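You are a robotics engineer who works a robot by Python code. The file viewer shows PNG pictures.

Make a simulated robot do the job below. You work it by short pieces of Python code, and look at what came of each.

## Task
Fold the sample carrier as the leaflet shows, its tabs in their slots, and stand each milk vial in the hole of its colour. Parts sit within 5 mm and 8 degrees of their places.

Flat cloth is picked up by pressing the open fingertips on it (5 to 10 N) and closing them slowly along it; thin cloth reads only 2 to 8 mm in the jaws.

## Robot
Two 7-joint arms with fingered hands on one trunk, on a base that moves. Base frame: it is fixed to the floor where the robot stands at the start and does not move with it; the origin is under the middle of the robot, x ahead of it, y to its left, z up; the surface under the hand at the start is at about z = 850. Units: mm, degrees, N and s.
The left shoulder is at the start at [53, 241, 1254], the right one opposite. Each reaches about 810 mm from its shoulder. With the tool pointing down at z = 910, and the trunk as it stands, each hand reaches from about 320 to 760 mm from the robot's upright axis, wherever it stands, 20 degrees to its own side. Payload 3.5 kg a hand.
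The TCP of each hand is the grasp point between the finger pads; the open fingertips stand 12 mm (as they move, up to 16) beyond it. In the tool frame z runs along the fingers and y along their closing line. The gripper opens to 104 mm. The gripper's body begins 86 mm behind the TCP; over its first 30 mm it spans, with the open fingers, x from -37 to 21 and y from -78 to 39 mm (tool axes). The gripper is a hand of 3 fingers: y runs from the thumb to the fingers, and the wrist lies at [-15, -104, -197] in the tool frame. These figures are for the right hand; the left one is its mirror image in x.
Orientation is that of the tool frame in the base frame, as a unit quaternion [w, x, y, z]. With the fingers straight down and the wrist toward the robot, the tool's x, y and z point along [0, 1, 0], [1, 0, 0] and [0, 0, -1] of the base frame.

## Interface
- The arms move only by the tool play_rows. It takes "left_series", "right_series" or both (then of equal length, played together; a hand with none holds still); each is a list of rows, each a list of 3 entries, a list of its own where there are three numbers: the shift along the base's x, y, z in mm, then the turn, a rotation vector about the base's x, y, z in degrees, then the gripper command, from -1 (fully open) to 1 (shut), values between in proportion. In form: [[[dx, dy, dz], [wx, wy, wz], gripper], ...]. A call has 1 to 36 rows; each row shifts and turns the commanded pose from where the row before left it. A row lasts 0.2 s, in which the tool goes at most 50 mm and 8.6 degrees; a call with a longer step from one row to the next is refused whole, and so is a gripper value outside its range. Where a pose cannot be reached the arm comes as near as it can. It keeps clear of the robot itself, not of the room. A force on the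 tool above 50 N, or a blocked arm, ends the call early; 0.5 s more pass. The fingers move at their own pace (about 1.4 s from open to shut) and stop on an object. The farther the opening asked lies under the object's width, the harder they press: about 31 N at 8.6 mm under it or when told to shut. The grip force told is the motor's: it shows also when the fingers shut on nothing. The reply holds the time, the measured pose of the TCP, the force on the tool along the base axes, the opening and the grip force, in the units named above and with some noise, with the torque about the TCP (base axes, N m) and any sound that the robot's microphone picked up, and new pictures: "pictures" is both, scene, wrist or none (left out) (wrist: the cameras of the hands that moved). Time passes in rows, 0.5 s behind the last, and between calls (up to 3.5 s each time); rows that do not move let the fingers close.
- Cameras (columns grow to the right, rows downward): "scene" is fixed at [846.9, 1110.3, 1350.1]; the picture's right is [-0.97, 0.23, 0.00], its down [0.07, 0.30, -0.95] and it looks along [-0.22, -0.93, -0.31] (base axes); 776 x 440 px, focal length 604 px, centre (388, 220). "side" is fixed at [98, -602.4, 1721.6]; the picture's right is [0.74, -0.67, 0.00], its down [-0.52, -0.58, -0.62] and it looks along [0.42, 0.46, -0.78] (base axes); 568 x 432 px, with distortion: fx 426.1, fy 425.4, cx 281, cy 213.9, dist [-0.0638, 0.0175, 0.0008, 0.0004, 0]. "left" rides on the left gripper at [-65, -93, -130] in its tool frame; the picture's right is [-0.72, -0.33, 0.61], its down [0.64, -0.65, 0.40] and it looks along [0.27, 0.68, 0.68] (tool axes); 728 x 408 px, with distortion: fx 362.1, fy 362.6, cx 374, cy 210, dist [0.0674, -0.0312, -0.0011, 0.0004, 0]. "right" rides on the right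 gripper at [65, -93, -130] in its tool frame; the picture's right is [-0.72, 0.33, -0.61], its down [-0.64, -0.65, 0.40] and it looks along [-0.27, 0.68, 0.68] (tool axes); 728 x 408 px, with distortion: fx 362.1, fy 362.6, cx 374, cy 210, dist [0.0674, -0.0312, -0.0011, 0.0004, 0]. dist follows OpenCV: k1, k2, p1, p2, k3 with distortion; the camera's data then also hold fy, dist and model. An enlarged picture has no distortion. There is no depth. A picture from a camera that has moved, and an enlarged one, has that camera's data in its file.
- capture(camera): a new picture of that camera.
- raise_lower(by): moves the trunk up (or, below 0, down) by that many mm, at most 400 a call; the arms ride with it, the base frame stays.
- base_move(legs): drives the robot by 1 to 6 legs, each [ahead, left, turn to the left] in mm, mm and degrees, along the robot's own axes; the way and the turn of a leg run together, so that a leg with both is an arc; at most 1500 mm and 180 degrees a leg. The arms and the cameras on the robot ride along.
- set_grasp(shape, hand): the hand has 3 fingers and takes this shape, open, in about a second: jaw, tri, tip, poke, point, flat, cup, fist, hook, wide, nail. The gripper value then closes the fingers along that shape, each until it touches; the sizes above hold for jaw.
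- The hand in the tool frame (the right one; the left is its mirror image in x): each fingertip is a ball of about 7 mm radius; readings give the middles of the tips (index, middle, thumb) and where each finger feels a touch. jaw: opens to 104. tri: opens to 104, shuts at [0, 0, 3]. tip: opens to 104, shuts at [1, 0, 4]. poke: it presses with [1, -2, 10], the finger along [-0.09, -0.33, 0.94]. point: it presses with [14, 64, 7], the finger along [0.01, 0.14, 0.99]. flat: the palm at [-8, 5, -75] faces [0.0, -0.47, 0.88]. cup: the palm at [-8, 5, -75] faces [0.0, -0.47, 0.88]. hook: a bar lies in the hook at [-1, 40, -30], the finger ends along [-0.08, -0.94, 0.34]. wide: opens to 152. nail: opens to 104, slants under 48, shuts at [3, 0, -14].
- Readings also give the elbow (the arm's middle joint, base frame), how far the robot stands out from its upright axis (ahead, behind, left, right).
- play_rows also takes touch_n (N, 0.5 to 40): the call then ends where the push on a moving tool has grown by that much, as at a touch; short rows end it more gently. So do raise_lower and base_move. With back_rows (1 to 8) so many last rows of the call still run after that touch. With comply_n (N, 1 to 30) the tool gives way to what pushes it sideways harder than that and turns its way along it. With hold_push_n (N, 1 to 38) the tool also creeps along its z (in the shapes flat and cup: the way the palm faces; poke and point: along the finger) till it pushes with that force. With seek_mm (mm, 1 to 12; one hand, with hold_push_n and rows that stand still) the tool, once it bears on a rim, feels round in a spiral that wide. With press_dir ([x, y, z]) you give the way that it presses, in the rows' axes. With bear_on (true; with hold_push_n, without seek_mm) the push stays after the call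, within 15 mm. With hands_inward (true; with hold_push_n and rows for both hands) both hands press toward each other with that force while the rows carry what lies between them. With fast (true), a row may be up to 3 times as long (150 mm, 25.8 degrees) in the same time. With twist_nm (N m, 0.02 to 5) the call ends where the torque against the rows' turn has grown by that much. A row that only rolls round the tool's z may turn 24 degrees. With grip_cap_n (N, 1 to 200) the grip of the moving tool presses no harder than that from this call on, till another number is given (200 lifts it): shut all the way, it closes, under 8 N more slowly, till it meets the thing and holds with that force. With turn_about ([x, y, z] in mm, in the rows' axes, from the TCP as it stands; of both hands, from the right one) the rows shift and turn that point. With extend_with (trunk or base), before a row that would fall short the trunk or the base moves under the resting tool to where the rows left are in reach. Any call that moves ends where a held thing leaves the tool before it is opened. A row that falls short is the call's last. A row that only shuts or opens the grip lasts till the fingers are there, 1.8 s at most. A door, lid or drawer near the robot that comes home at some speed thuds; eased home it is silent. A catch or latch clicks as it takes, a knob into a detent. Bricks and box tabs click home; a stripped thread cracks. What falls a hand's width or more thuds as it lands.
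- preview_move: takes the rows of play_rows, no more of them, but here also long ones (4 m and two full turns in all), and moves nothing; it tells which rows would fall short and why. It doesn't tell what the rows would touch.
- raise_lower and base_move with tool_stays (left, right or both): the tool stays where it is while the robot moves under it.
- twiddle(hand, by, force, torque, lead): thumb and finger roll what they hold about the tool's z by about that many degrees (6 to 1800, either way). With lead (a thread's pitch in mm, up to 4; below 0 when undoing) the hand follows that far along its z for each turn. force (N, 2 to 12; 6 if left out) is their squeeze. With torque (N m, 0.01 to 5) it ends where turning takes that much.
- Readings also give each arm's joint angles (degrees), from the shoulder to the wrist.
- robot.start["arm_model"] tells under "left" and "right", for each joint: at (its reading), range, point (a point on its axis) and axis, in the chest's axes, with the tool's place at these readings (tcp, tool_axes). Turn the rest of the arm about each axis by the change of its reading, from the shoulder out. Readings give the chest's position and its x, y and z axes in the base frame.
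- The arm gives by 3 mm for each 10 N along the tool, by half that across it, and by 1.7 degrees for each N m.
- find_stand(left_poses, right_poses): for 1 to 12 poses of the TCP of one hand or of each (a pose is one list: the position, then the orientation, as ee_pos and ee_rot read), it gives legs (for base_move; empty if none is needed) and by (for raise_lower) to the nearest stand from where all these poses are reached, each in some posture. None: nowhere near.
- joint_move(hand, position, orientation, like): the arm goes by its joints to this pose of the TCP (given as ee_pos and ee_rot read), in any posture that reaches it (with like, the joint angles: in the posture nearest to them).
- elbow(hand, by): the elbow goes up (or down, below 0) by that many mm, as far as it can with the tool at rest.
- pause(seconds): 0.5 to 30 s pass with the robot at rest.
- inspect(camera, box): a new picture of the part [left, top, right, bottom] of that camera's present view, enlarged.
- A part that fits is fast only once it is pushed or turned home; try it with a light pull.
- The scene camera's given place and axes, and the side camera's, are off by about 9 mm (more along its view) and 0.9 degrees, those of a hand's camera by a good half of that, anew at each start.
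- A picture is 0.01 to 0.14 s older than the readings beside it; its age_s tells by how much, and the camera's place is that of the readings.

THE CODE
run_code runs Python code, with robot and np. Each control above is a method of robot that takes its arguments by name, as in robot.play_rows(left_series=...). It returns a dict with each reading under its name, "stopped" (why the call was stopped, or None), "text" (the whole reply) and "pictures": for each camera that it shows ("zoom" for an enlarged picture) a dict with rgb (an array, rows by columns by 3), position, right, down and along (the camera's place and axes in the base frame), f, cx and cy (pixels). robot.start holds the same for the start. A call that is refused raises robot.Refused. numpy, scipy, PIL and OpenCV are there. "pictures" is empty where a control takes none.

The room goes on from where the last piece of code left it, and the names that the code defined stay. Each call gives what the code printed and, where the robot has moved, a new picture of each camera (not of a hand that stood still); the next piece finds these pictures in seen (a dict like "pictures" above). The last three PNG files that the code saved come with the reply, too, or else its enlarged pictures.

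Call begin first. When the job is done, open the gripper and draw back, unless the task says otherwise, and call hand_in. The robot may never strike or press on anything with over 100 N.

Request:
begin()

```text
The code runs in /workdir/runs/start0.
t: 0.0
left_ee_pos: [537.6, 28.0, 1252.4]
left_ee_rot: [-0.001, 0.707, 0.707, 0.001]
left_force: [0.4, 0.4, -0.4]
left_wrist_torque: [0.0, 0.0, 0.0]
left_gripper_width: 103.5
left_finger_force: 0.1
left_shape: jaw
left_fingertips: [[-5.4, 58.3, 3.8], [11.3, 59.2, 4.1], [0.1, -59.1, 2.4]]
left_joint angles: [94.0, 3.9, -47.5, 83.4, 42.1, -115.2, 53.0]
left_elbow: [354.8, 241.1, 1267.1]
right_ee_pos: [453.1, -341.3, 1162.8]
right_ee_rot: [0.0, 0.707, 0.707, 0.0]
right_force: [0.6, 0.1, -0.5]
right_wrist_torque: [0.0, 0.04, 0.03]
right_gripper_width: 103.9
right_finger_force: 0.0
right_shape: jaw
right_fingertips: [[5.8, 57.8, 3.0], [-10.9, 59.4, 3.5], [-0.7, -59.8, 2.1]]
right_joint angles: [54.0, 56.1, -12.8, 121.3, 61.4, -107.5, 34.2]
right_elbow: [199.9, -487.4, 1163.4]
trunk travel left (down, up): [-350.0, 404.0]
robot x, y, heading: [6.4, -3.3, -0.4]
stands out: [614.0, 240.0, 309.0, 565.0]
chest position: [32.6, -1.1, 1255.6]
chest axes: [[0.9959, 0.0, -0.0909], [0.0, 1.0, 0.0], [0.0909, 0.0, 0.9959]]
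at 0 s; pictures: scene, right, left, side
```

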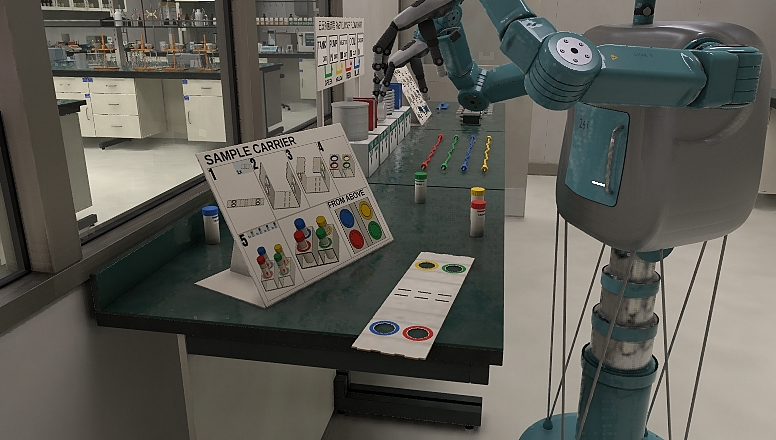

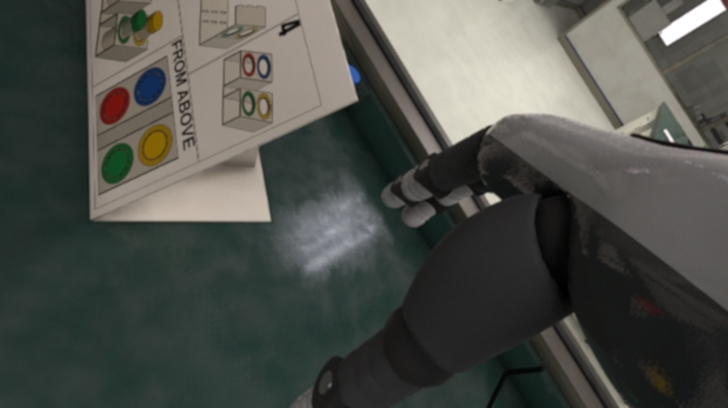

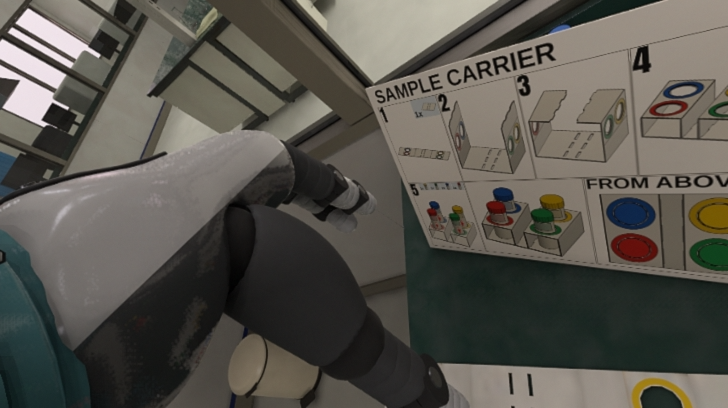

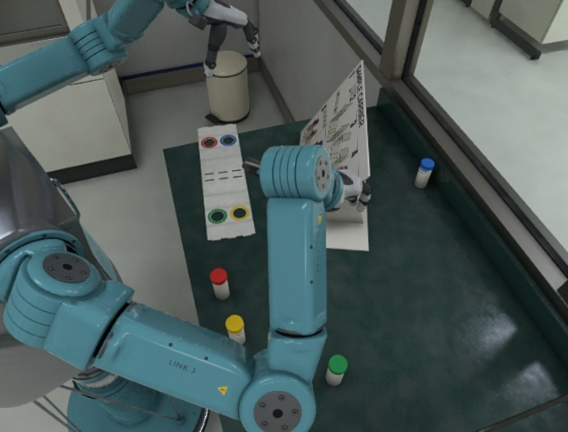

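```python
from PIL import Image
import cv2
def save(p,name):
    Image.fromarray(p['rgb'] if isinstance(p,dict) else p).save(name)
r=robot.inspect(camera='scene',box=[190,115,400,315]); save(r['pictures']['zoom'],'a.png'); print(r['text'])
r=robot.inspect(camera='scene',box=[340,240,490,365]); save(r['pictures']['zoom'],'b.png')
r=robot.inspect(camera='left',box=[360,20,728,290]); save(r['pictures']['zoom'],'c.png')
print(robot.start.keys())
print(robot.start['arm_model'])
```

```text
2.20 times; it has an f, cx and cy of its own
dict_keys(['stopped', 'text', 't', 'left_ee_pos', 'left_ee_rot', 'left_force', 'left_wrist_torque', 'left_gripper_width', 'left_finger_force', 'left_shape', 'left_fingertips', 'left_joint angles', 'left_elbow', 'right_ee_pos', 'right_ee_rot', 'right_force', 'right_wrist_torque', 'right_gripper_width', 'right_finger_force', 'right_shape', 'right_fingertips', 'right_joint angles', 'right_elbow', 'trunk travel left (down, up)', 'robot x, y, heading', 'stands out', 'chest position', 'chest axes', 'pictures', 'arm_model'])
{'left': {'at': [93.97, 3.91, -47.52, 83.39, 42.13, -115.17, 53.01], 'range': [[-66.0, 170.0], [-23.0, 147.0], [-147.0, 147.0], [2.0, 144.0], [-164.0, 164.0], [-115.0, 115.0], [-172.0, 172.0]], 'point': [[20.0, 173.5, 0.0], [20.0, 240.5, 0.0], [110.1, 246.7, 6.3], [320.3, 240.0, 40.3], [359.2, 179.9, 100.7], [381.5, 43.0, 229.5], [418.5, 43.1, 188.8]], 'axis': [[0.0, -1.0, 0.0], [-0.0692, 0.0, 0.9976], [-0.9953, -0.0682, -0.0691], [0.097, -0.6738, -0.7325], [-0.118, 0.723, -0.6807], [-0.5909, -0.602, -0.537], [-0.6721, -0.0008, 0.7404]], 'slides': [False, False, False, False, False, False, False], 'tcp': [503.5, 28.1, 42.6], 'tool_axes': [[-0.0008, 1.0, 0.0003], [0.9958, 0.0008, 0.0912], [0.0912, 0.0004, -0.9958]]}, 'right': {'at':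 [54.01, 56.07, -12.82, 121.32, 61.37, -107.48, 34.22], 'range': [[-66.0, 170.0], [-23.0, 147.0], [-147.0, 147.0], [2.0, 144.0], [-164.0, 164.0], [-115.0, 115.0], [-172.0, 172.0]], 'point': [[20.0, -173.5, 0.0], [20.0, -240.5, 0.0], [60.9, -315.6, -29.7], [177.0, -487.2, -79.4], [232.9, -457.9, -10.2], [305.1, -356.2, 132.1], [342.1, -356.2, 91.4]], 'axis': [[0.0, -1.0, 0.0], [-0.5876, 0.0, -0.8091], [0.4517, -0.8297, -0.328], [-0.5243, -0.5443, 0.6549], [0.3818, 0.5371, 0.7521], [0.4169, -0.8264, 0.3785], [0.672, -0.0001, -0.7405]], 'slides': [False, False, False, False, False, False, False], 'tcp': [427.1, -341.1, -54.8], 'tool_axes': [[-0.0006, 1.0, -0.0006], [0.9958, 0.0006, 0.0911], [0.0911, -0.0006, -0.9958]]}}
at 0 s; pictures: a.png, b.png, c.png
```

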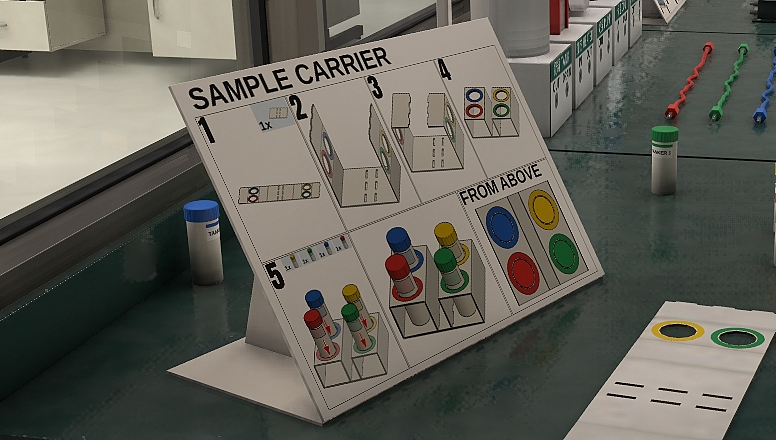

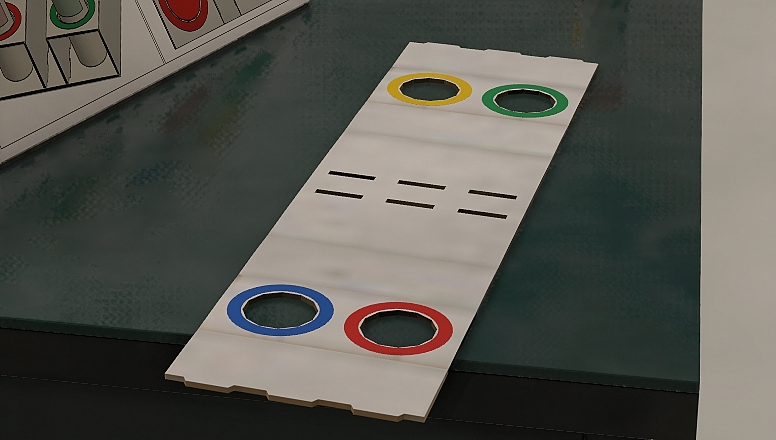

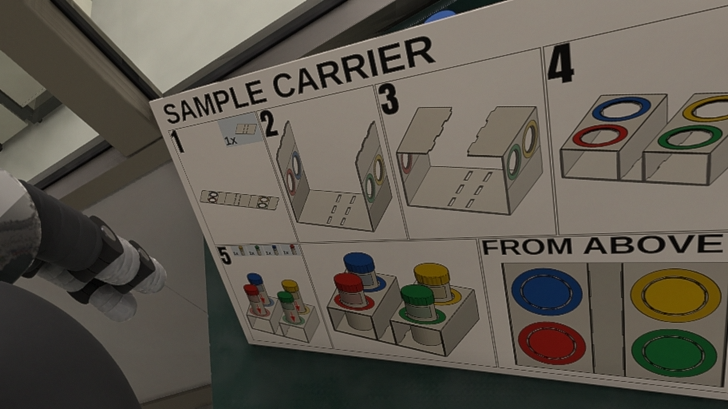

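```python
r=robot.inspect(camera='left',box=[430,60,640,180]); save(r['pictures']['zoom'],'a.png'); print(r['text'])
r=robot.inspect(camera='scene',box=[245,135,365,215]); save(r['pictures']['zoom'],'b.png')
r=robot.inspect(camera='side',box=[150,110,320,250]); save(r['pictures']['zoom'],'c.png')
print({k:v for k,v in r['pictures']['zoom'].items() if k!='rgb'})
for c,p in robot.start['pictures'].items(): print(c,{k:v for k,v in p.items() if k!='rgb'})
```

```text
3.44 times; it has an f, cx and cy of its own
{'position': array([  98. , -602.4, 1721.6]), 'right': array([ 0.7437, -0.6686,  0.    ]), 'down': array([-0.5241, -0.583 , -0.6208]), 'along': array([ 0.4151,  0.4617, -0.7839]), 'f': 1306.5, 'cx': 426.8, 'cy': 322.4, 'age_s': 0.125}
scene {'position': array([ 846.9, 1110.3, 1350.1]), 'right': array([-0.9726,  0.2326,  0.    ]), 'down': array([ 0.0713,  0.2981, -0.9519]), 'along': array([-0.2214, -0.9257, -0.3065]), 'f': 604.4, 'cx': 388.0, 'cy': 220.0, 'age_s': 0.134}
right {'position': array([ 358.6, -276.1, 1292.5]), 'right': array([ 0.3267, -0.718 ,  0.6146]), 'down': array([-0.6531, -0.6416, -0.4025]), 'along': array([ 0.6833, -0.2699, -0.6785]), 'f': 362.1, 'cx': 374.0, 'cy': 210.0, 'fy': 362.6, 'dist': array([ 0.0674, -0.0312, -0.0011,  0.0004,  0.    ]), 'model': 'radial', 'age_s': 0.12}
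left {'position': array([ 444.3,  -37.1, 1382.8]), 'right': array([-0.3246, -0.7197, -0.6137]), 'down': array([-0.6532,  0.6398, -0.4049]), 'along': array([ 0.6841,  0.2694, -0.6779]), 'f': 362.1, 'cx': 374.0, 'cy': 210.0, 'fy': 362.6, 'dist': array([ 0.0674, -0.0312, -0.0011,  0.0004,  0.    ]), 'model': 'radial', 'age_s': 0.101}
side {'position': array([  98. , -602.4, 1721.6]), 'right': array([ 0.7437, -0.6686,  0.    ]), 'down': array([-0.5241, -0.583 , -0.6208]), 'along': array([ 0.4151,  0.4617, -0.7839]), 'f': 426.1, 'cx': 281.0, 'cy': 213.9, 'fy': 425.4, 'dist': array([-0.0638,  0.0175,  0.0008,  0.0004,  0.    ]), 'model': 'radial', 'age_s': 0.125}
at 0 s; pictures: a.png, b.png, c.png
```

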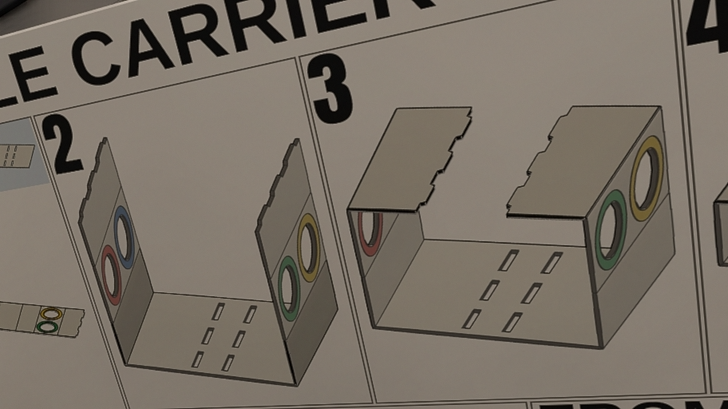

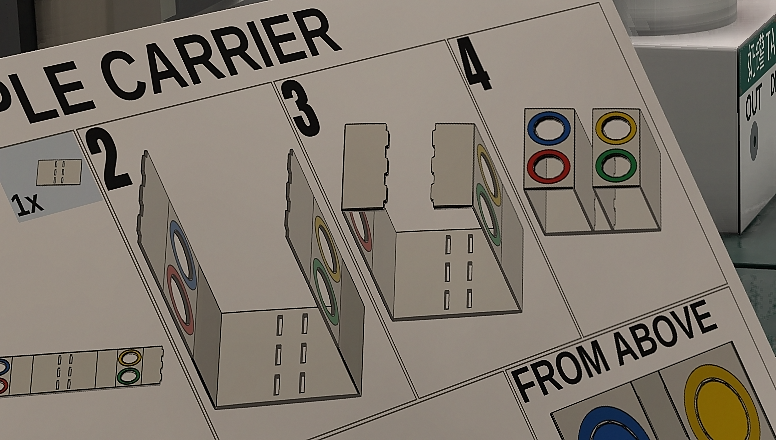

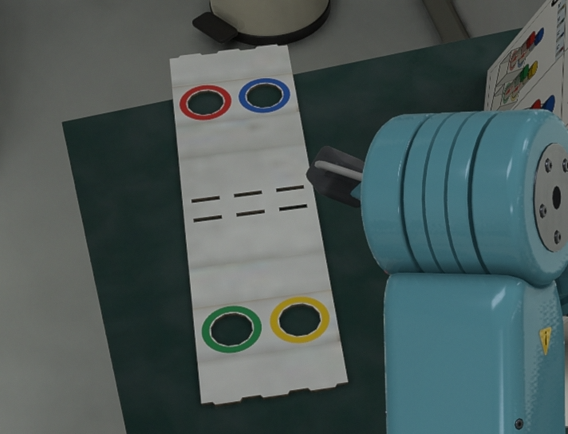

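```python
from scipy.spatial.transform import Rotation as Rot
np.set_printoptions(precision=1,suppress=True,linewidth=150)
def ray(p,u,v):
    if 'dist' in p and p['dist'] is not None:
        K=np.array([[p['f'],0,p['cx']],[0,p.get('fy',p['f']),p['cy']],[0,0,1.]])
        x,y=cv2.undistortPoints(np.array([[[u,v]]],float),K,np.array(p['dist'],float))[0,0]
    else:
        x=(u-p['cx'])/p['f']; y=(v-p['cy'])/p.get('fy',p['f'])
    d=np.array(p['along'])+x*np.array(p['right'])+y*np.array(p['down'])
    return np.array(p['position'],float),d/np.linalg.norm(d)
def onz(p,u,v,z=850):
    o,d=ray(p,u,v); return o+d*(z-o[2])/d[2]
def proj(p,X):
    X=np.atleast_2d(np.array(X,float))-np.array(p['position'])
    c=np.stack([X@np.array(p['right']),X@np.array(p['down']),X@np.array(p['along'])],1)
    x=c[:,0]/c[:,2]; y=c[:,1]/c[:,2]
    if 'dist' in p and p['dist'] is not None:
        k1,k2,p1,p2,k3=p['dist']; r2=x*x+y*y; s=1+k1*r2+k2*r2**2+k3*r2**3
        x,y=x*s+2*p1*x*y+p2*(r2+2*x*x), y*s+p1*(r2+2*y*y)+2*p2*x*y
    return np.stack([p['cx']+p['f']*x,p['cy']+p.get('fy',p['f'])*y],1)
def tri(*obs):
    A=np.zeros((3,3));b=np.zeros(3); rs=[]
    for p,u,v in obs:
        o,d=ray(p,u,v); M=np.eye(3)-np.outer(d,d); A+=M; b+=M@o; rs.append((o,M))
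    X=np.linalg.solve(A,b)
    return X,[round(float(np.linalg.norm(M@(X-o))),1) for o,M in rs]
S0=robot.start['pictures']
zs=robot.inspect(camera='side',box=[150,110,320,250])['pictures']['zoom']
zc=robot.inspect(camera='scene',box=[340,240,490,365])['pictures']['zoom']
pts={'corner red':((170,59),(426,417)),'corner blue':((287,45),(165,375)),'corner green':((201,404),(598,64)),'corner yellow':((347,382),(410,42)),
'red':((205,102),(398,327)),'blue':((264,95),(280,309)),'green':((231,329),(525,100)),'yellow':((299,320),(429,89)),'slot mid L':((248,194),(410,204)),'slot mid R':((251,213),(421,185))}
for k,(a,b) in pts.items():
    print(k,tri((zs,*a),(zc,*b)),onz(zs,*a,852),onz(zc,*b,852))
for k,(a,b) in {'red':((218,275),(478,204)),'yellow':((235,322),(478,190)),'green':((338,363),(421,175)),'blue':((427,163),(210,209))}.items():
    print(k,tri((S0['side'],*a),(S0['scene'],*b)))
print('table corner',tri((S0['side'],164,149),(S0['scene'],503,350)))
print(onz(S0['side'],222,425),onz(S0['scene'],503,190),onz(S0['scene'],100,312),onz(S0['side'],380,105))
```

```text
corner red (array([593.6, 325.9, 859.9]), [5.7, 5.7]) [592.5 335.7 852. ] [594.4 310.  852. ]
corner blue (array([697.1, 265.9, 859.6]), [7.7, 7.7]) [693.8 273.8 852. ] [701.2 246.3 852. ]
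corner green (array([369. , -42. , 865.1]), [7.3, 7.3]) [366.3 -30.7 852. ] [362.8 -76.5 852. ]
corner yellow (array([ 471.4, -102.5,  864.9]), [8.8, 8.8]) [468.2 -92.8 852. ] [ 468.4 -142.2  852. ]
red (array([582.7, 248.9, 861.7]), [7.0, 7.0]) [581. 260. 852.] [583.5 227.3 852. ]
blue (array([632.6, 219.5, 861.4]), [7.7, 7.7]) [630.2 229.4 852. ] [634.9 196.2 852. ]
green (array([432.7,   3.6, 865. ]), [7.5, 7.5]) [430.6  15.2 852. ] [428.2 -30.3 852. ]
yellow (array([482.4, -26. , 864.3]), [8.4, 8.4]) [479.4 -15.6 852. ] [480.1 -61.1 852. ]
slot mid L (array([539. , 121.7, 862.3]), [7.3, 7.3]) [536.9 132.  852. ] [538.6  95.6 852. ]
slot mid R (array([526.5, 100.6, 862.7]), [7.3, 7.3]) [524.4 111.  852. ] [525.7  73.4 852. ]
red (array([ 309.5, -181.1,  944.8]), [8.0, 8.0])
yellow (array([ 268.7, -288.7,  948.7]), [6.6, 6.6])
green (array([ 362.3, -477.3,  947. ]), [9.5, 9.5])
blue (array([ 925.6, -269.2,  941.6]), [13.1, 13.1])
table corner (array([465.7, 321.5, 856. ]), [3.4, 3.4])
[ 134.9 -394.1  850. ] [  56.  -618.6  850. ] [1127.1   12.2  850. ] [1110.4   34.4  850. ]
at 0 s; pictures: 008_zoom.png, 009_zoom.png
```

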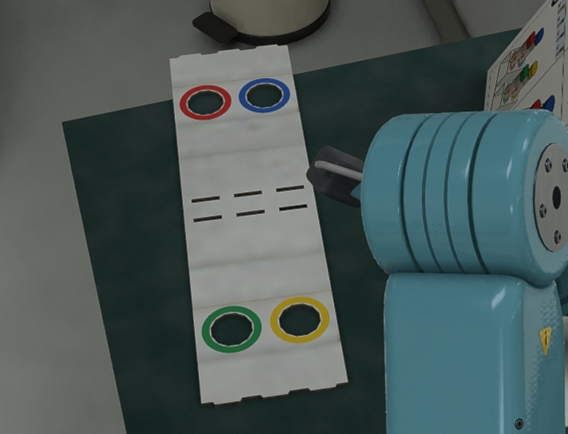

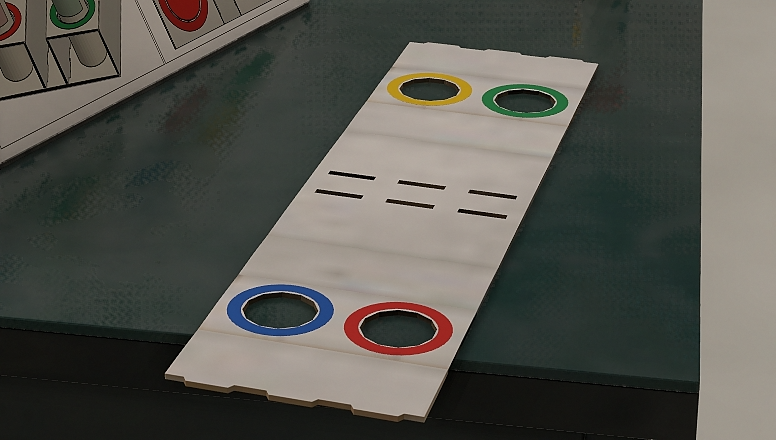

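```python
sd=S0['side']; sc=S0['scene']
print('leaflet top L',tri((sd,362,60),(sc,195,154)))
print('leaflet bot L',tri((sd,300,135),(sc,267,308)))
print('leaflet top R',tri((S0['right'],358,100),(sc,340,123)))
print('leaflet bot R',tri((S0['right'],91,220),(sc,394,239)))
print('foot R',tri((S0['right'],271,221),(sd,368,250)))
print('bin',onz(sd,229,120,0),'cabinet',onz(sd,136,168,0),onz(sd,80,182,0), 'wall',onz(sd,150,84,0),onz(sd,262,68,0),onz(sd,290,115,0))
print('table foot',onz(sc,480,428,0),onz(sc,335,412,0), 'base',onz(sc,520,440,100))
r=robot.inspect(camera='side',box=[60,0,340,210]); save(r['pictures']['zoom'],'a.png')
r=robot.inspect(camera='scene',box=[400,150,520,250]); save(r['pictures']['zoom'],'b.png')
r=robot.inspect(camera='scene',box=[230,200,400,300]); save(r['pictures']['zoom'],'c.png')
```

```text
leaflet top L (array([ 926.9,   -5.2, 1121.5]), [12.5, 12.5])
leaflet bot L (array([818.8,  97.8, 857.5]), [12.3, 12.3])
leaflet top R (array([ 621.9, -291.4, 1125.3]), [8.9, 8.9])
leaflet bot R (array([ 516.7, -183.7,  871.4]), [6.3, 6.3])
foot R (array([ 638.7, -319. ,  862.4]), [3.3, 3.3])
bin [1270.6 1190.5    0. ] cabinet [ 619.4 1211.5    0. ] [ 329.4 1329.     0. ] wall [1103.5 1870.8    0. ] [1800.6 1495.     0. ] [1588.4  970.     0. ]
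table foot [ 112.5 -566.9    0. ] [ 595.3 -777.5    0. ] base [  66.1 -356.9  100. ]
at 0 s; pictures: a.png, b.png, c.png
```

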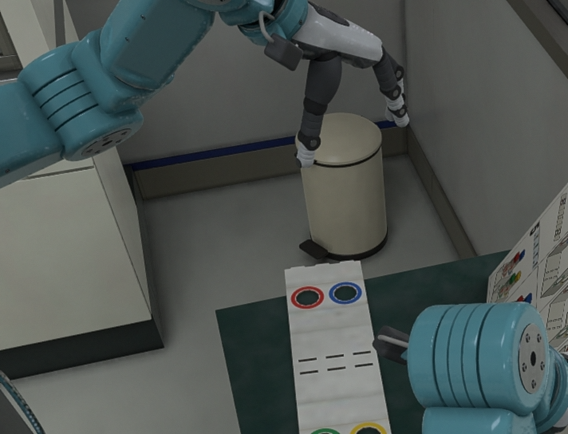

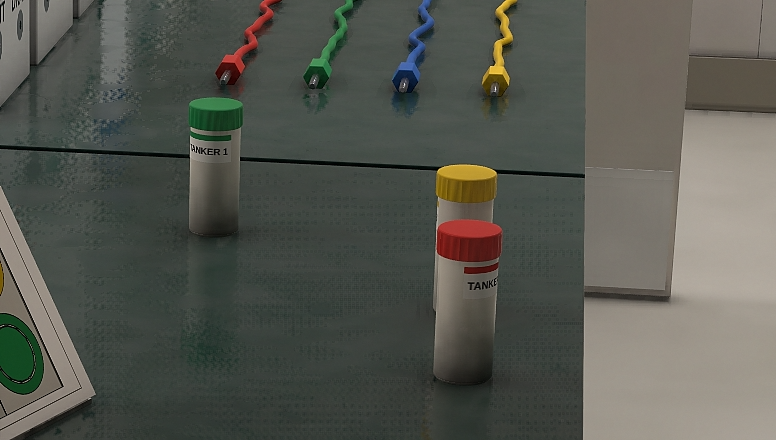

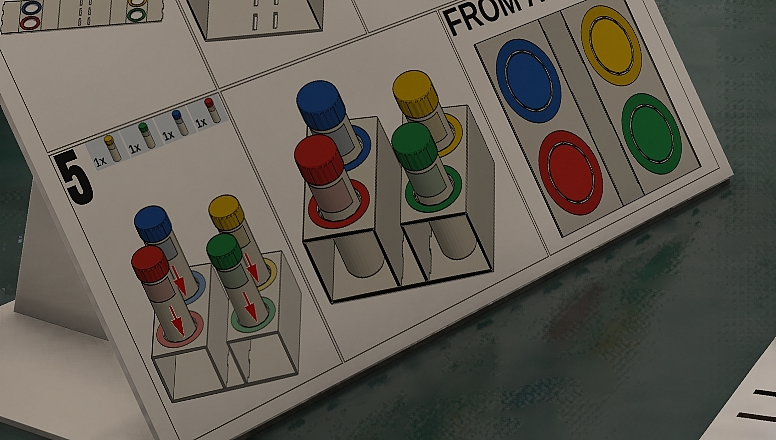

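```python
ST={'r':robot.start}
GR={'left':-1.0,'right':-1.0}
def upd(r):
    ST['r']=r; return r
def q2R(q): return Rot.from_quat([q[1],q[2],q[3],q[0]]).as_matrix()
def R2q(R):
    q=Rot.from_matrix(R).as_quat(); return [float(q[3]),float(q[0]),float(q[1]),float(q[2])]
def pose(h,r=None):
    r=r or ST['r']; return np.array(r[h+'_ee_pos'],float),q2R(r[h+'_ee_rot'])
def brief(r,hs=('left','right')):
    s=f"t={r['t']} stopped={r['stopped']}"
    for h in hs:
        s+=f"\n {h}: pos {np.array(r[h+'_ee_pos'])} F {np.array(r[h+'_force'])} T {list(r[h+'_wrist_torque'])} w {r[h+'_gripper_width']} gf {r[h+'_finger_force']} q {np.round(r[h+'_joint angles']).astype(int)}"
    print(s)
r=upd(robot.base_move(legs=[[0,0,-31.0]])); print(r['text'])
x,y,hd=r['robot x, y, heading']
fw=np.array([np.cos(np.radians(hd)),np.sin(np.radians(hd))]); lf=np.array([-fw[1],fw[0]])
tgt=np.array([532,111])-570*np.array([0.854,-0.521])
d=tgt-np.array([x,y]); print(d@fw,d@lf)
r=upd(robot.base_move(legs=[[float(d@fw),float(d@lf),0]])); print(r['text'])
```

```text
t: 1.8
left_ee_pos: [473.8, -257.4, 1252.9]
left_ee_rot: [-0.001, 0.871, 0.49, 0.0]
left_force: [-0.2, 0.3, 0.3]
left_wrist_torque: [0.01, 0.0, 0.04]
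left_gripper_width: 103.5
left_finger_force: 0.0
left_shape: jaw
left_fingertips: [[-5.4, 58.3, 3.8], [11.3, 59.2, 4.1], [0.1, -59.1, 2.4]]
left_joint angles: [94.0, 3.9, -47.6, 83.3, 42.1, -115.2, 53.0]
left_elbow: [425.8, 19.0, 1268.4]
right_ee_pos: [208.5, -528.0, 1162.6]
right_ee_rot: [0.0, 0.873, 0.489, 0.001]
right_force: [0.2, -0.6, 0.0]
right_wrist_torque: [-0.01, -0.01, 0.01]
right_gripper_width: 103.9
right_finger_force: 0.1
right_shape: jaw
right_fingertips: [[5.8, 57.8, 3.0], [-10.9, 59.4, 3.5], [-0.7, -59.8, 2.1]]
right_joint angles: [53.9, 56.1, -12.7, 121.4, 61.4, -107.4, 34.2]
right_elbow: [-80.2, -519.8, 1161.6]
trunk travel left (down, up): [-350.0, 404.0]
robot x, y, heading: [-1.5, -0.5, -31.4]
stands out: [614.0, 240.0, 309.0, 566.0]
chest position: [27.6, -18.2, 1255.6]
chest axes: [[0.85, -0.519, -0.0907], [0.5211, 0.8535, 0.0005], [0.0772, -0.0477, 0.9959]]
-172.9389110692169 372.9914641626448
t: 4.6
left_ee_pos: [524.1, 158.1, 1253.1]
left_ee_rot: [-0.001, 0.87, 0.493, 0.001]
left_force: [-0.3, 0.3, 1.2]
left_wrist_torque: [0.01, -0.04, 0.0]
left_gripper_width: 103.5
left_finger_force: 0.1
left_shape: jaw
left_fingertips: [[-5.4, 58.3, 3.8], [11.3, 59.2, 4.1], [0.1, -59.1, 2.4]]
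left_joint angles: [94.0, 3.9, -47.5, 83.4, 42.1, -115.2, 53.0]
left_elbow: [475.8, 435.0, 1267.7]
right_ee_pos: [260.5, -114.1, 1162.1]
right_ee_rot: [0.0, 0.87, 0.493, -0.001]
right_force: [-0.7, -0.1, 0.0]
right_wrist_torque: [0.0, -0.02, 0.01]
right_gripper_width: 103.9
right_finger_force: 0.0
right_shape: jaw
right_fingertips: [[5.8, 57.8, 3.0], [-10.9, 59.4, 3.5], [-0.7, -59.8, 2.1]]
right_joint angles: [54.0, 56.1, -12.8, 121.3, 61.4, -107.5, 34.2]
right_elbow: [-33.9, -112.0, 1164.3]
trunk travel left (down, up): [-350.0, 404.0]
robot x, y, heading: [44.8, 406.6, -30.9]
stands out: [614.0, 240.0, 310.0, 564.0]
chest position: [75.3, 394.1, 1255.9]
chest axes: [[0.8543, -0.5119, -0.0907], [0.514, 0.8578, -0.0005], [0.0781, -0.0462, 0.9959]]
at 5 s; pictures: scene, right, left, side
```

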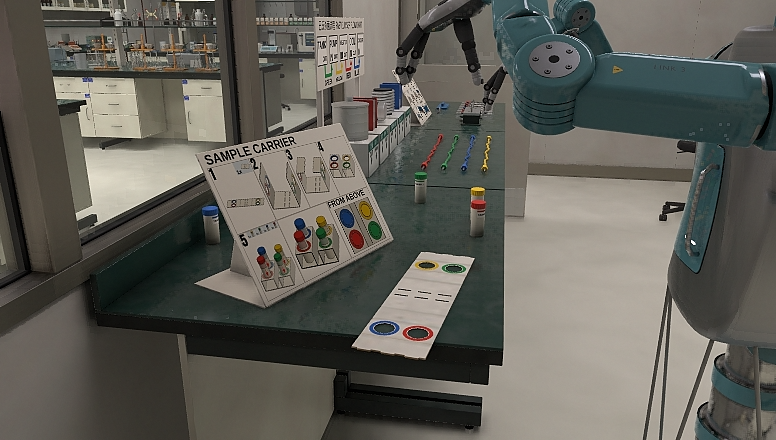

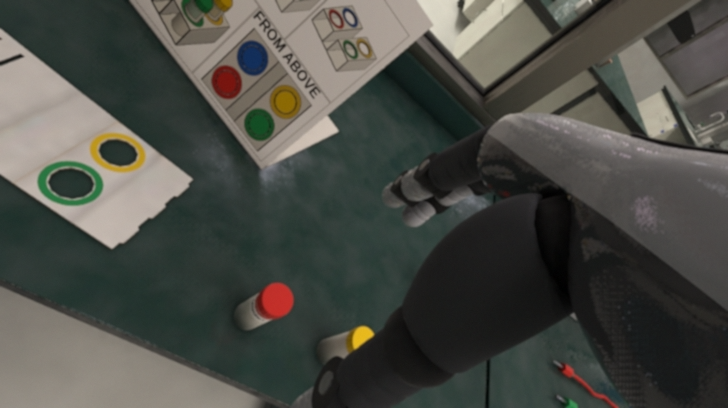

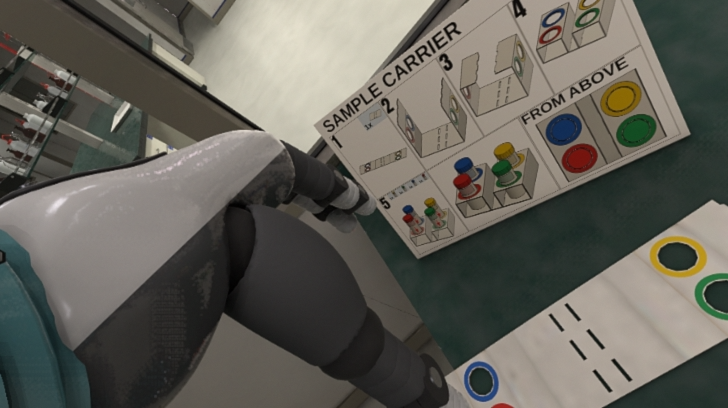

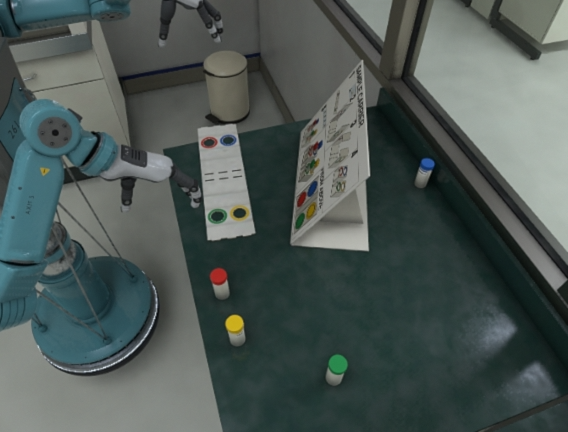

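```python
from scipy.optimize import least_squares
AM=robot.start['arm_model']
def fk(h,q,chest=None,full=False):
    m=AM[h]; R=np.eye(3); t=np.zeros(3); pts=[]
    for i in range(7):
        p=np.array(m['point'][i]); ax=np.array(m['axis'][i]); ax=ax/np.linalg.norm(ax)
        pts.append(R@p+t)
        Ri=Rot.from_rotvec(ax*np.radians(q[i]-m['at'][i])).as_matrix()
        t=R@(p-Ri@p)+t; R=R@Ri
    P=R@np.array(m['tcp'])+t; T=R@np.array(m['tool_axes']).T
    cp,cA=chest if chest is not None else (np.array(ST['r']['chest position']),np.array(ST['r']['chest axes']).T)
    if full: return cp+cA@P,cA@T,[cp+cA@p for p in pts]
    return cp+cA@P,cA@T
for h in ('left','right'):
    P,T=fk(h,ST['r'][h+'_joint angles']); print(P,pose(h)[0],np.degrees(Rot.from_matrix(T@pose(h)[1].T).as_rotvec()))
def ik(h,P,R,q0,chest=None,wq=0.002,margin=3):
    rg=np.array(AM[h]['range']); lo=rg[:,0]+margin; hi=rg[:,1]-margin
    q0=np.clip(q0,lo+1e-3,hi-1e-3)
    def f(q):
        p,T=fk(h,q,chest)
        return np.r_[p-P,3*np.degrees(Rot.from_matrix(T@R.T).as_rotvec()),wq*(q-q0)]
    s=least_squares(f,q0,bounds=(lo,hi),max_nfev=60)
    return s.x,np.linalg.norm(s.fun[:6])
# work frame
class Fr:
    def __init__(s,o,hd):
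        s.o=np.array(o,float); s.hd=hd; s.R=Rot.from_euler('z',hd,degrees=True).as_matrix()
    def p(s,*x): return s.o+s.R@np.array(x[0] if len(x)==1 else x,float)
    def v(s,*x): return s.R@np.array(x[0] if len(x)==1 else x,float)
    def inv(s,P): return (np.array(P,float)-s.o)@s.R
    def iv(s,V): return np.array(V,float)@s.R
W=Fr([532,111,850],-31.4)
def Ryz(y,z):
    z=np.array(z,float); z/=np.linalg.norm(z); y=np.array(y,float); y=y-z*(y@z); y/=np.linalg.norm(y)
    return np.stack([np.cross(y,z),y,z],1)
def rv(ax,deg):
    ax=np.array(ax,float); return Rot.from_rotvec(ax/np.linalg.norm(ax)*np.radians(deg)).as_matrix()
CMD={h:pose(h) for h in ('left','right')}
def sync(*hs):
    for h in hs or ('left','right'): CMD[h]=pose(h)
def mkrows(h,wps,step=35,astep=7,start=None):
    """wps: list of (P,R[,grip[,nrows]])"""
    P0,R0=start or CMD[h]; g0=GR[h]; rows=[]
    for w in wps:
        P=P0 if w[0] is None else np.array(w[0],float); R=R0 if w[1] is None else w[1]
        g=w[2] if len(w)>2 and w[2] is not None else g0
        d=P-P0; a=np.degrees(Rot.from_matrix(R@R0.T).as_rotvec())
        n=max(1,int(np.ceil(max(np.linalg.norm(d)/step,np.linalg.norm(a)/astep)-1e-9)))
        if len(w)>3: n=max(n,w[3])
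        rows+=[[(d/n).tolist(),(a/n).tolist(),float(g)] for _ in range(n)]
        P0,R0,g0=P,R,g
    return rows
def applyrows(h,rows):
    P,R=CMD[h]
    for d,a,g in rows:
        P=P+np.array(d); R=Rot.from_rotvec(np.radians(a)).as_matrix()@R; GR[h]=g
    CMD[h]=(P,R)
def play(left=None,right=None,quiet=False,**kw):
    ser={h:list(s) for h,s in (('left',left),('right',right)) if s}
    n=max(len(s) for s in ser.values())
    for h,s in ser.items(): s+= [[[0,0,0],[0,0,0],s[-1][2]]]*(n-len(s))
    for i in range(0,n,36):
        r=upd(robot.play_rows(**{h+'_series':s[i:i+36] for h,s in ser.items()},**kw))
        for h,s in ser.items(): applyrows(h,s[i:i+36])
        ex=[l for l in r['text'].split('\n') if not l.startswith(('t:','left_','right_','trunk travel','robot x','stands out','chest '))]
        if ex: print('  >>',ex)
        if r['stopped']:
            sync(*ser); break
    if not quiet: wb(r,ser.keys())
    return r
def wb(r=None,hs=('left','right')):
    r=r or ST['r']; s=f"t={r['t']} stopped={r['stopped']}"
    for h in hs:
        P,R=pose(h,r); e=W.iv(P-CMD[h][0]); ea=W.iv(np.degrees(Rot.from_matrix(R@CMD[h][1].T).as_rotvec()))
        s+=f"\n {h}: W {W.inv(P)} err {e} {ea} F {W.iv(r[h+'_force'])} T {np.round(W.iv(r[h+'_wrist_torque']),2).tolist()} w {r[h+'_gripper_width']} gf {r[h+'_finger_force']} q {np.round(r[h+'_joint angles']).astype(int)}"
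    print(s)
def go(h,*wps,step=35,astep=7,**kw):
    return play(**{h:mkrows(h,wps,step,astep)},**kw)
def prev(h,*wps):
    rows=mkrows(h,wps,1e9,170)
    t=robot.preview_move(**{h+'_series':rows})['text']; print(h,'preview:',t); return t
CAMP={'left':np.array([-65,-93,-130.]),'right':np.array([65,-93,-130.])}
CAMR={}
for h in ('left','right'):
    P,R=pose(h,robot.start); p=S0[h]
    print(h,R.T@(p['position']-P)); CAMR[h]=R.T@np.stack([p['right'],p['down'],p['along']],1); print(np.round(CAMR[h].T,3).tolist())
    P,R=pose(h); p=seen[h]; print(R.T@(p['position']-P),np.round((R.T@np.stack([p['right'],p['down'],p['along']],1)).T,3).tolist())
wb()
```

```text
[ 523.2  158.6 1253. ] [ 524.1  158.1 1253.1] [-0.2 -0.   0. ]
[ 260.3 -114.8 1162.7] [ 260.5 -114.1 1162.1] [ 0.  -0.1  0. ]
left [ -64.7  -93.3 -130.6]
[[-0.721, -0.325, 0.612], [0.639, -0.653, 0.407], [0.267, 0.684, 0.679]]
[ -63.7  -94.  -131. ] [[-0.72, -0.326, 0.613], [0.641, -0.651, 0.406], [0.267, 0.685, 0.678]]
right [  65.2  -94.5 -129.7]
[[-0.718, 0.327, -0.615], [-0.642, -0.653, 0.403], [-0.27, 0.683, 0.679]]
[  63.3  -94.  -131.7] [[-0.719, 0.325, -0.614], [-0.641, -0.652, 0.405], [-0.268, 0.685, 0.677]]
t=4.6 stopped=None
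 left: W [-31.3  36.1 403.1] err [0. 0. 0.] [0. 0. 0.] F [-0.4  0.1  1.2] T [0.03, -0.03, 0.0] w 103.5 gf 0.1 q [  94    4  -48   83   42 -115   53]
 right: W [-114.5 -333.6  312.1] err [0. 0. 0.] [0. 0. 0.] F [-0.5 -0.5  0. ] T [0.01, -0.02, 0.01] w 103.9 gf 0.0 q [  54   56  -13  121   61 -108   34]
at 5 s; pictures: none, as the robot has not moved
```

```python
DOWN=W.R@Ryz([1,0,0],[0,0,-1])
A_,L_,Z_=W.v(1,0,0),W.v(0,1,0),np.array([0,0,1.])
RL=rv(Z_,-15)@rv(L_,20)@DOWN
RR=rv(Z_,15)@rv(L_,20)@DOWN
prev('left',(W.p(-90,190,170),RL)); prev('right',(W.p(-90,-190,190),RR))
r=play(left=mkrows('left',[(W.p(-90,190,170),RL)]),right=mkrows('right',[(W.p(-90,-190,190),RR)]))
VIEWS=[]
def cap(c):
    r=robot.capture(camera=c); p=r['pictures'][c]; p['cam']=c
    return p
def addview(*cs):
    for c in cs:
        p=cap(c); VIEWS.append(p)
addview('left','right')
print(robot.capture(camera='left').keys())
```

```text
left preview: every row is in reach
left fingertips at the last pose, as now bent (base frame): [[586.0, 277.0, 997.0], [598.0, 288.0, 996.0], [514.0, 360.0, 1038.0]]
right preview: every row is in reach
right fingertips at the last pose, as now bent (base frame): [[409.0, -15.0, 1018.0], [405.0, -31.0, 1017.0], [302.0, 10.0, 1059.0]]
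  >> ["left joints allow a turn about the tool's z of: [110.0, -130.0]", "right joints allow a turn about the tool's z of: [130.0, -110.0]"]
t=6.9 stopped=None
 left: W [-91.5 189.  169.4] err [-1.5 -1.  -0.6] [-0.   0.3  0.1] F [-0.5 -0.4  0.1] T [-0.01, 0.0, 0.0] w 103.5 gf 0.0 q [ 74  41 -64 104  66 -92  40]
 right: W [ -88.9 -191.7  191.5] err [ 1.1 -1.7  1.5] [-0.2 -0.2 -0.1] F [-0.1  1.2 -0.4] T [0.02, 0.01, 0.01] w 103.9 gf 0.0 q [  66   38  -48  105   60 -103   36]
dict_keys(['stopped', 'text', 'taken', 'pictures'])
at 7 s; pictures: scene, right, left, side
```

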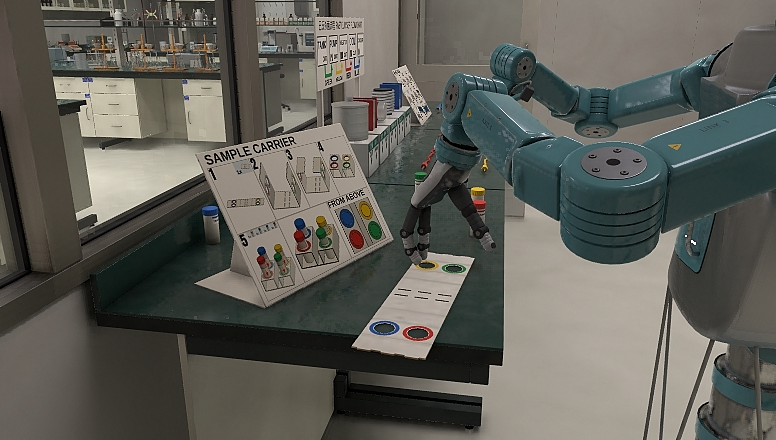

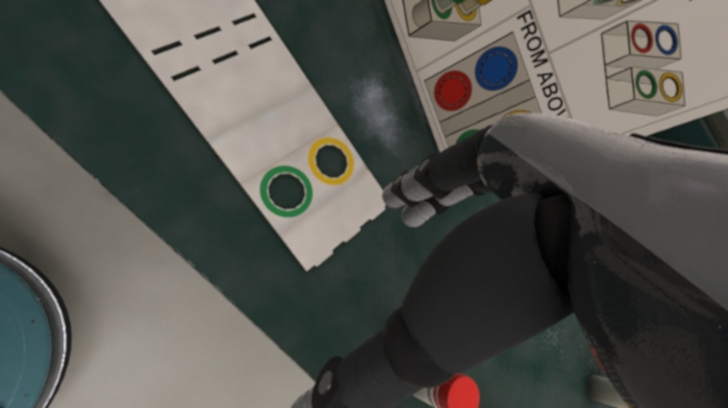

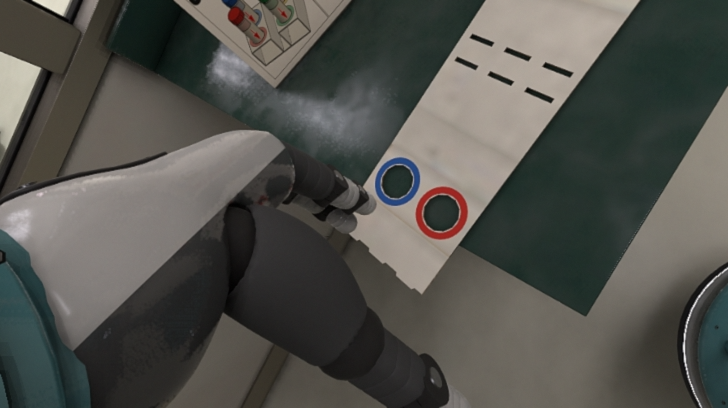

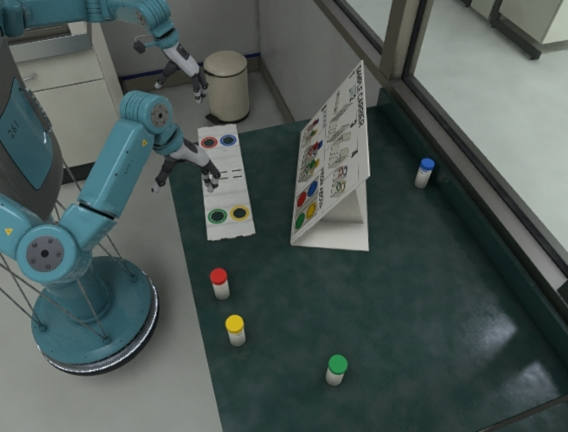

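```python
def ortho(p,z=3,ar=(-80,80),lr=(-240,240),s=3,F=None):
    F=F or W
    a=np.arange(ar[1],ar[0],-1/s); l=np.arange(lr[1],lr[0],-1/s)
    LL,AA=np.meshgrid(l,a)
    X=F.o+np.stack([AA.ravel(),LL.ravel(),np.full(AA.size,z)],1)@F.R.T
    uv=proj(p,X).astype(np.float32)
    return cv2.remap(np.ascontiguousarray(p['rgb']),uv[:,0].reshape(AA.shape)-0.5,uv[:,1].reshape(AA.shape)-0.5,cv2.INTER_CUBIC)
def grid(im,ar,lr,s,step=20):
    im=im.copy()
    for l in range(int(np.ceil(lr[0]/step))*step,lr[1]+1,step):
        x=int((lr[1]-l)*s); cv2.line(im,(x,0),(x,8),(255,255,0),1); cv2.putText(im,str(l),(x-12,20),0,0.35,(255,255,0),1)
    for a in range(int(np.ceil(ar[0]/step))*step,ar[1]+1,step):
        y=int((ar[1]-a)*s); cv2.line(im,(0,y),(8,y),(255,255,0),1); cv2.putText(im,str(a),(10,y+4),0,0.35,(255,255,0),1)
    return im
def zoom(c,box):
    p=robot.inspect(camera=c,box=[int(b) for b in box])['pictures']['zoom']; p['cam']=c; return p
zl=zoom('left',[330,0,650,300]); zr=zoom('right',[110,0,420,290])
ims=[grid(ortho(p),(-80,80),(-240,240),3) for p in (zl,zr,zs)]
save(np.vstack(ims[:2]),'a.png')
save(zoom('left',[345,150,490,300]),'b.png')
save(zoom('left',[440,20,590,115]),'c.png')
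```

```text
at 7 s; pictures: a.png, b.png, c.png
```

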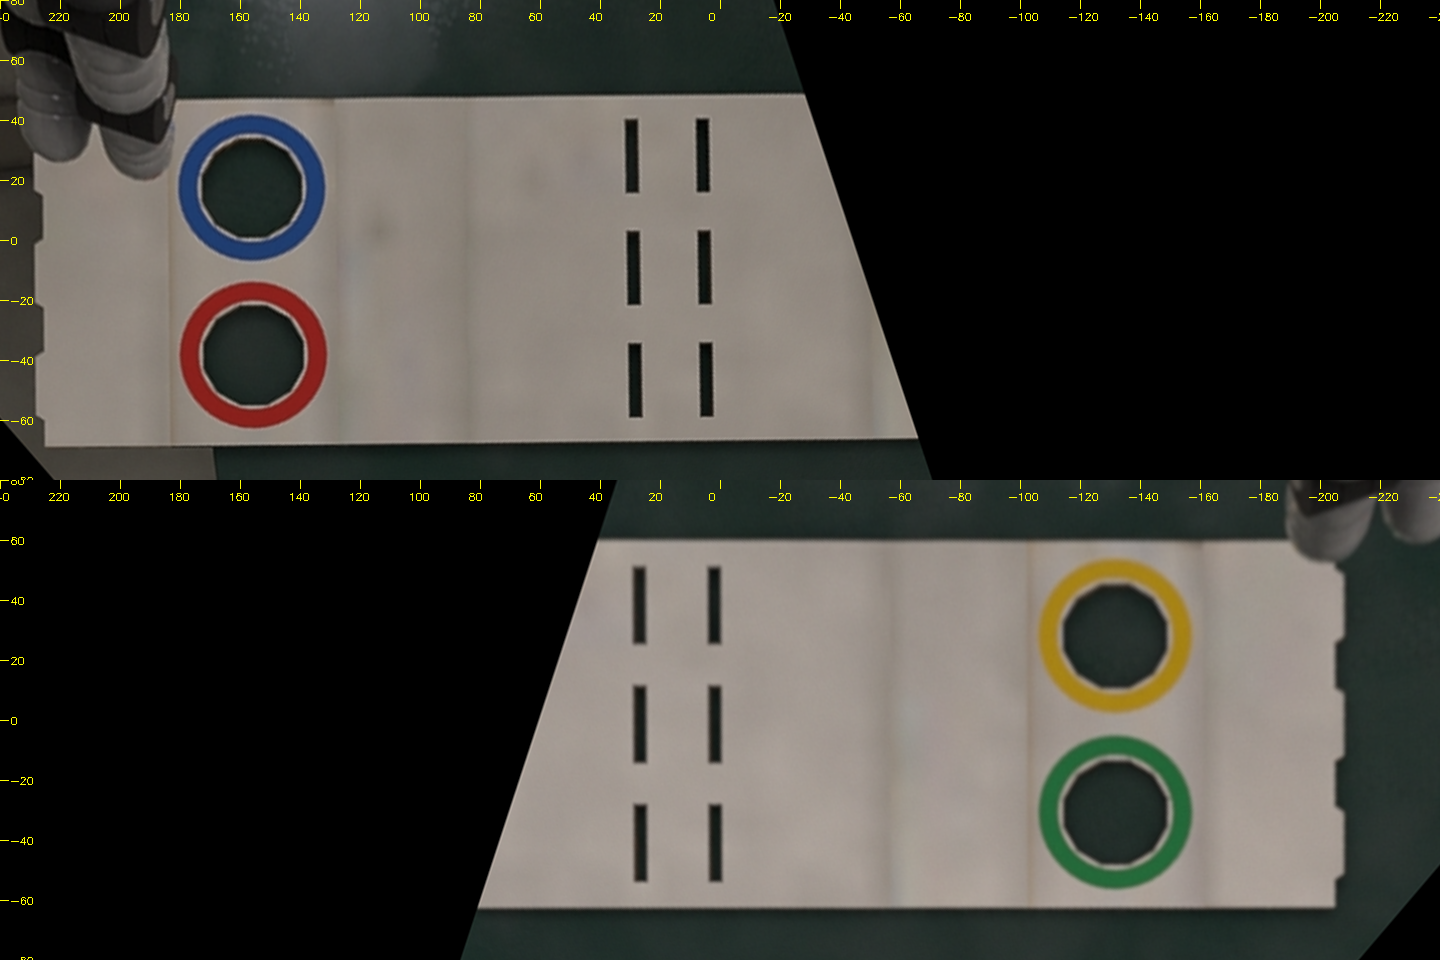

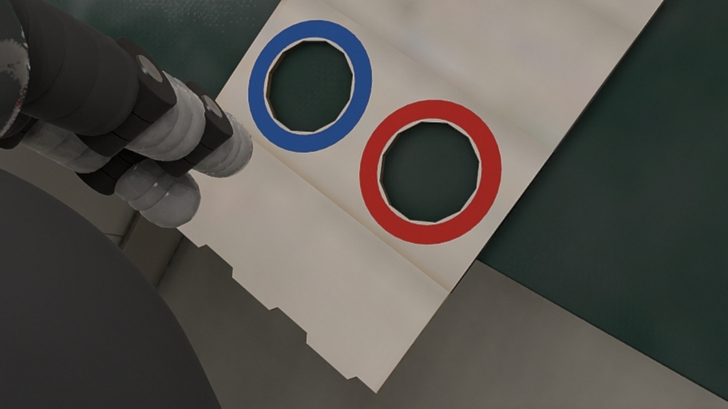

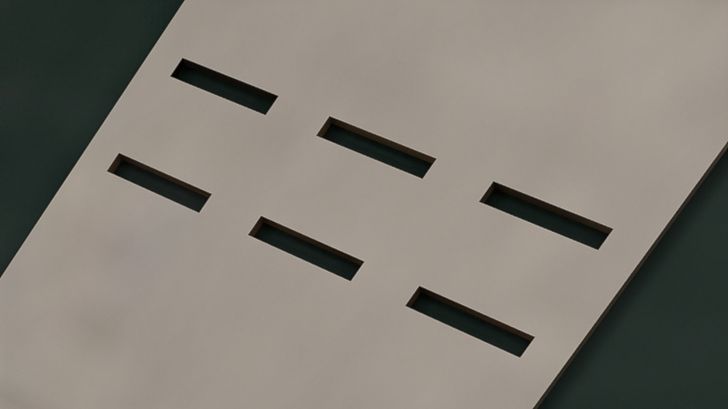

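```python
ps=[cap('left') for i in range(4)]
print([p['position'].tolist() for p in ps],[p['along'].tolist() for p in ps])
def rest(n=4):
    rs=[robot.pause(seconds=0.5) for i in range(n)]
    out={}
    for h in ('left','right'):
        out[h]=(np.mean([r[h+'_ee_pos'] for r in rs],0),Rot.from_matrix([q2R(r[h+'_ee_rot']) for r in rs]).mean().as_matrix(),np.std([r[h+'_ee_pos'] for r in rs],0))
    upd(rs[-1]); return out
o=rest(6); print({h:(np.round(v[0],2).tolist(),np.round(v[2],2).tolist()) for h,v in o.items()})
ps=[]
for i in range(4):
    r=robot.pause(seconds=0.5); p=cap('left'); P,R=pose('left',r); print(r['left_ee_pos'],r['left_ee_rot'],p['position'].tolist(),p['along'].tolist(),R.T@(p['position']-P))
```

```text
[[476.6, 305.1, 1172.2], [476.6, 305.1, 1172.2], [476.6, 305.1, 1172.2], [476.6, 305.1, 1172.2]] [[0.4746, -0.1104, -0.8732], [0.4746, -0.1104, -0.8732], [0.4746, -0.1104, -0.8732], [0.4746, -0.1104, -0.8732]]
{'left': ([552.57, 319.85, 1019.8], [0.05, 0.05, 0.06]), 'right': ([356.3, -6.22, 1041.5], [0.0, 0.04, 0.0])}
[552.6, 319.9, 1019.8] [-0.162, 0.914, 0.366, -0.065] [476.6, 304.9, 1172.6] [0.4753, -0.1103, -0.8728] [ -65.4  -91.6 -129.2]
[552.5, 319.8, 1019.8] [-0.162, 0.914, 0.366, -0.065] [476.6, 304.9, 1172.6] [0.4754, -0.1104, -0.8728] [ -65.2  -91.6 -129.2]
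[552.6, 319.9, 1019.8] [-0.162, 0.914, 0.366, -0.065] [476.6, 304.9, 1172.6] [0.4754, -0.1103, -0.8728] [ -65.4  -91.6 -129.2]
[552.6, 319.8, 1019.8] [-0.162, 0.914, 0.366, -0.065] [476.6, 304.9, 1172.6] [0.4754, -0.1103, -0.8728] [ -65.3  -91.7 -129.1]
at 12 s; pictures: scene, side
```

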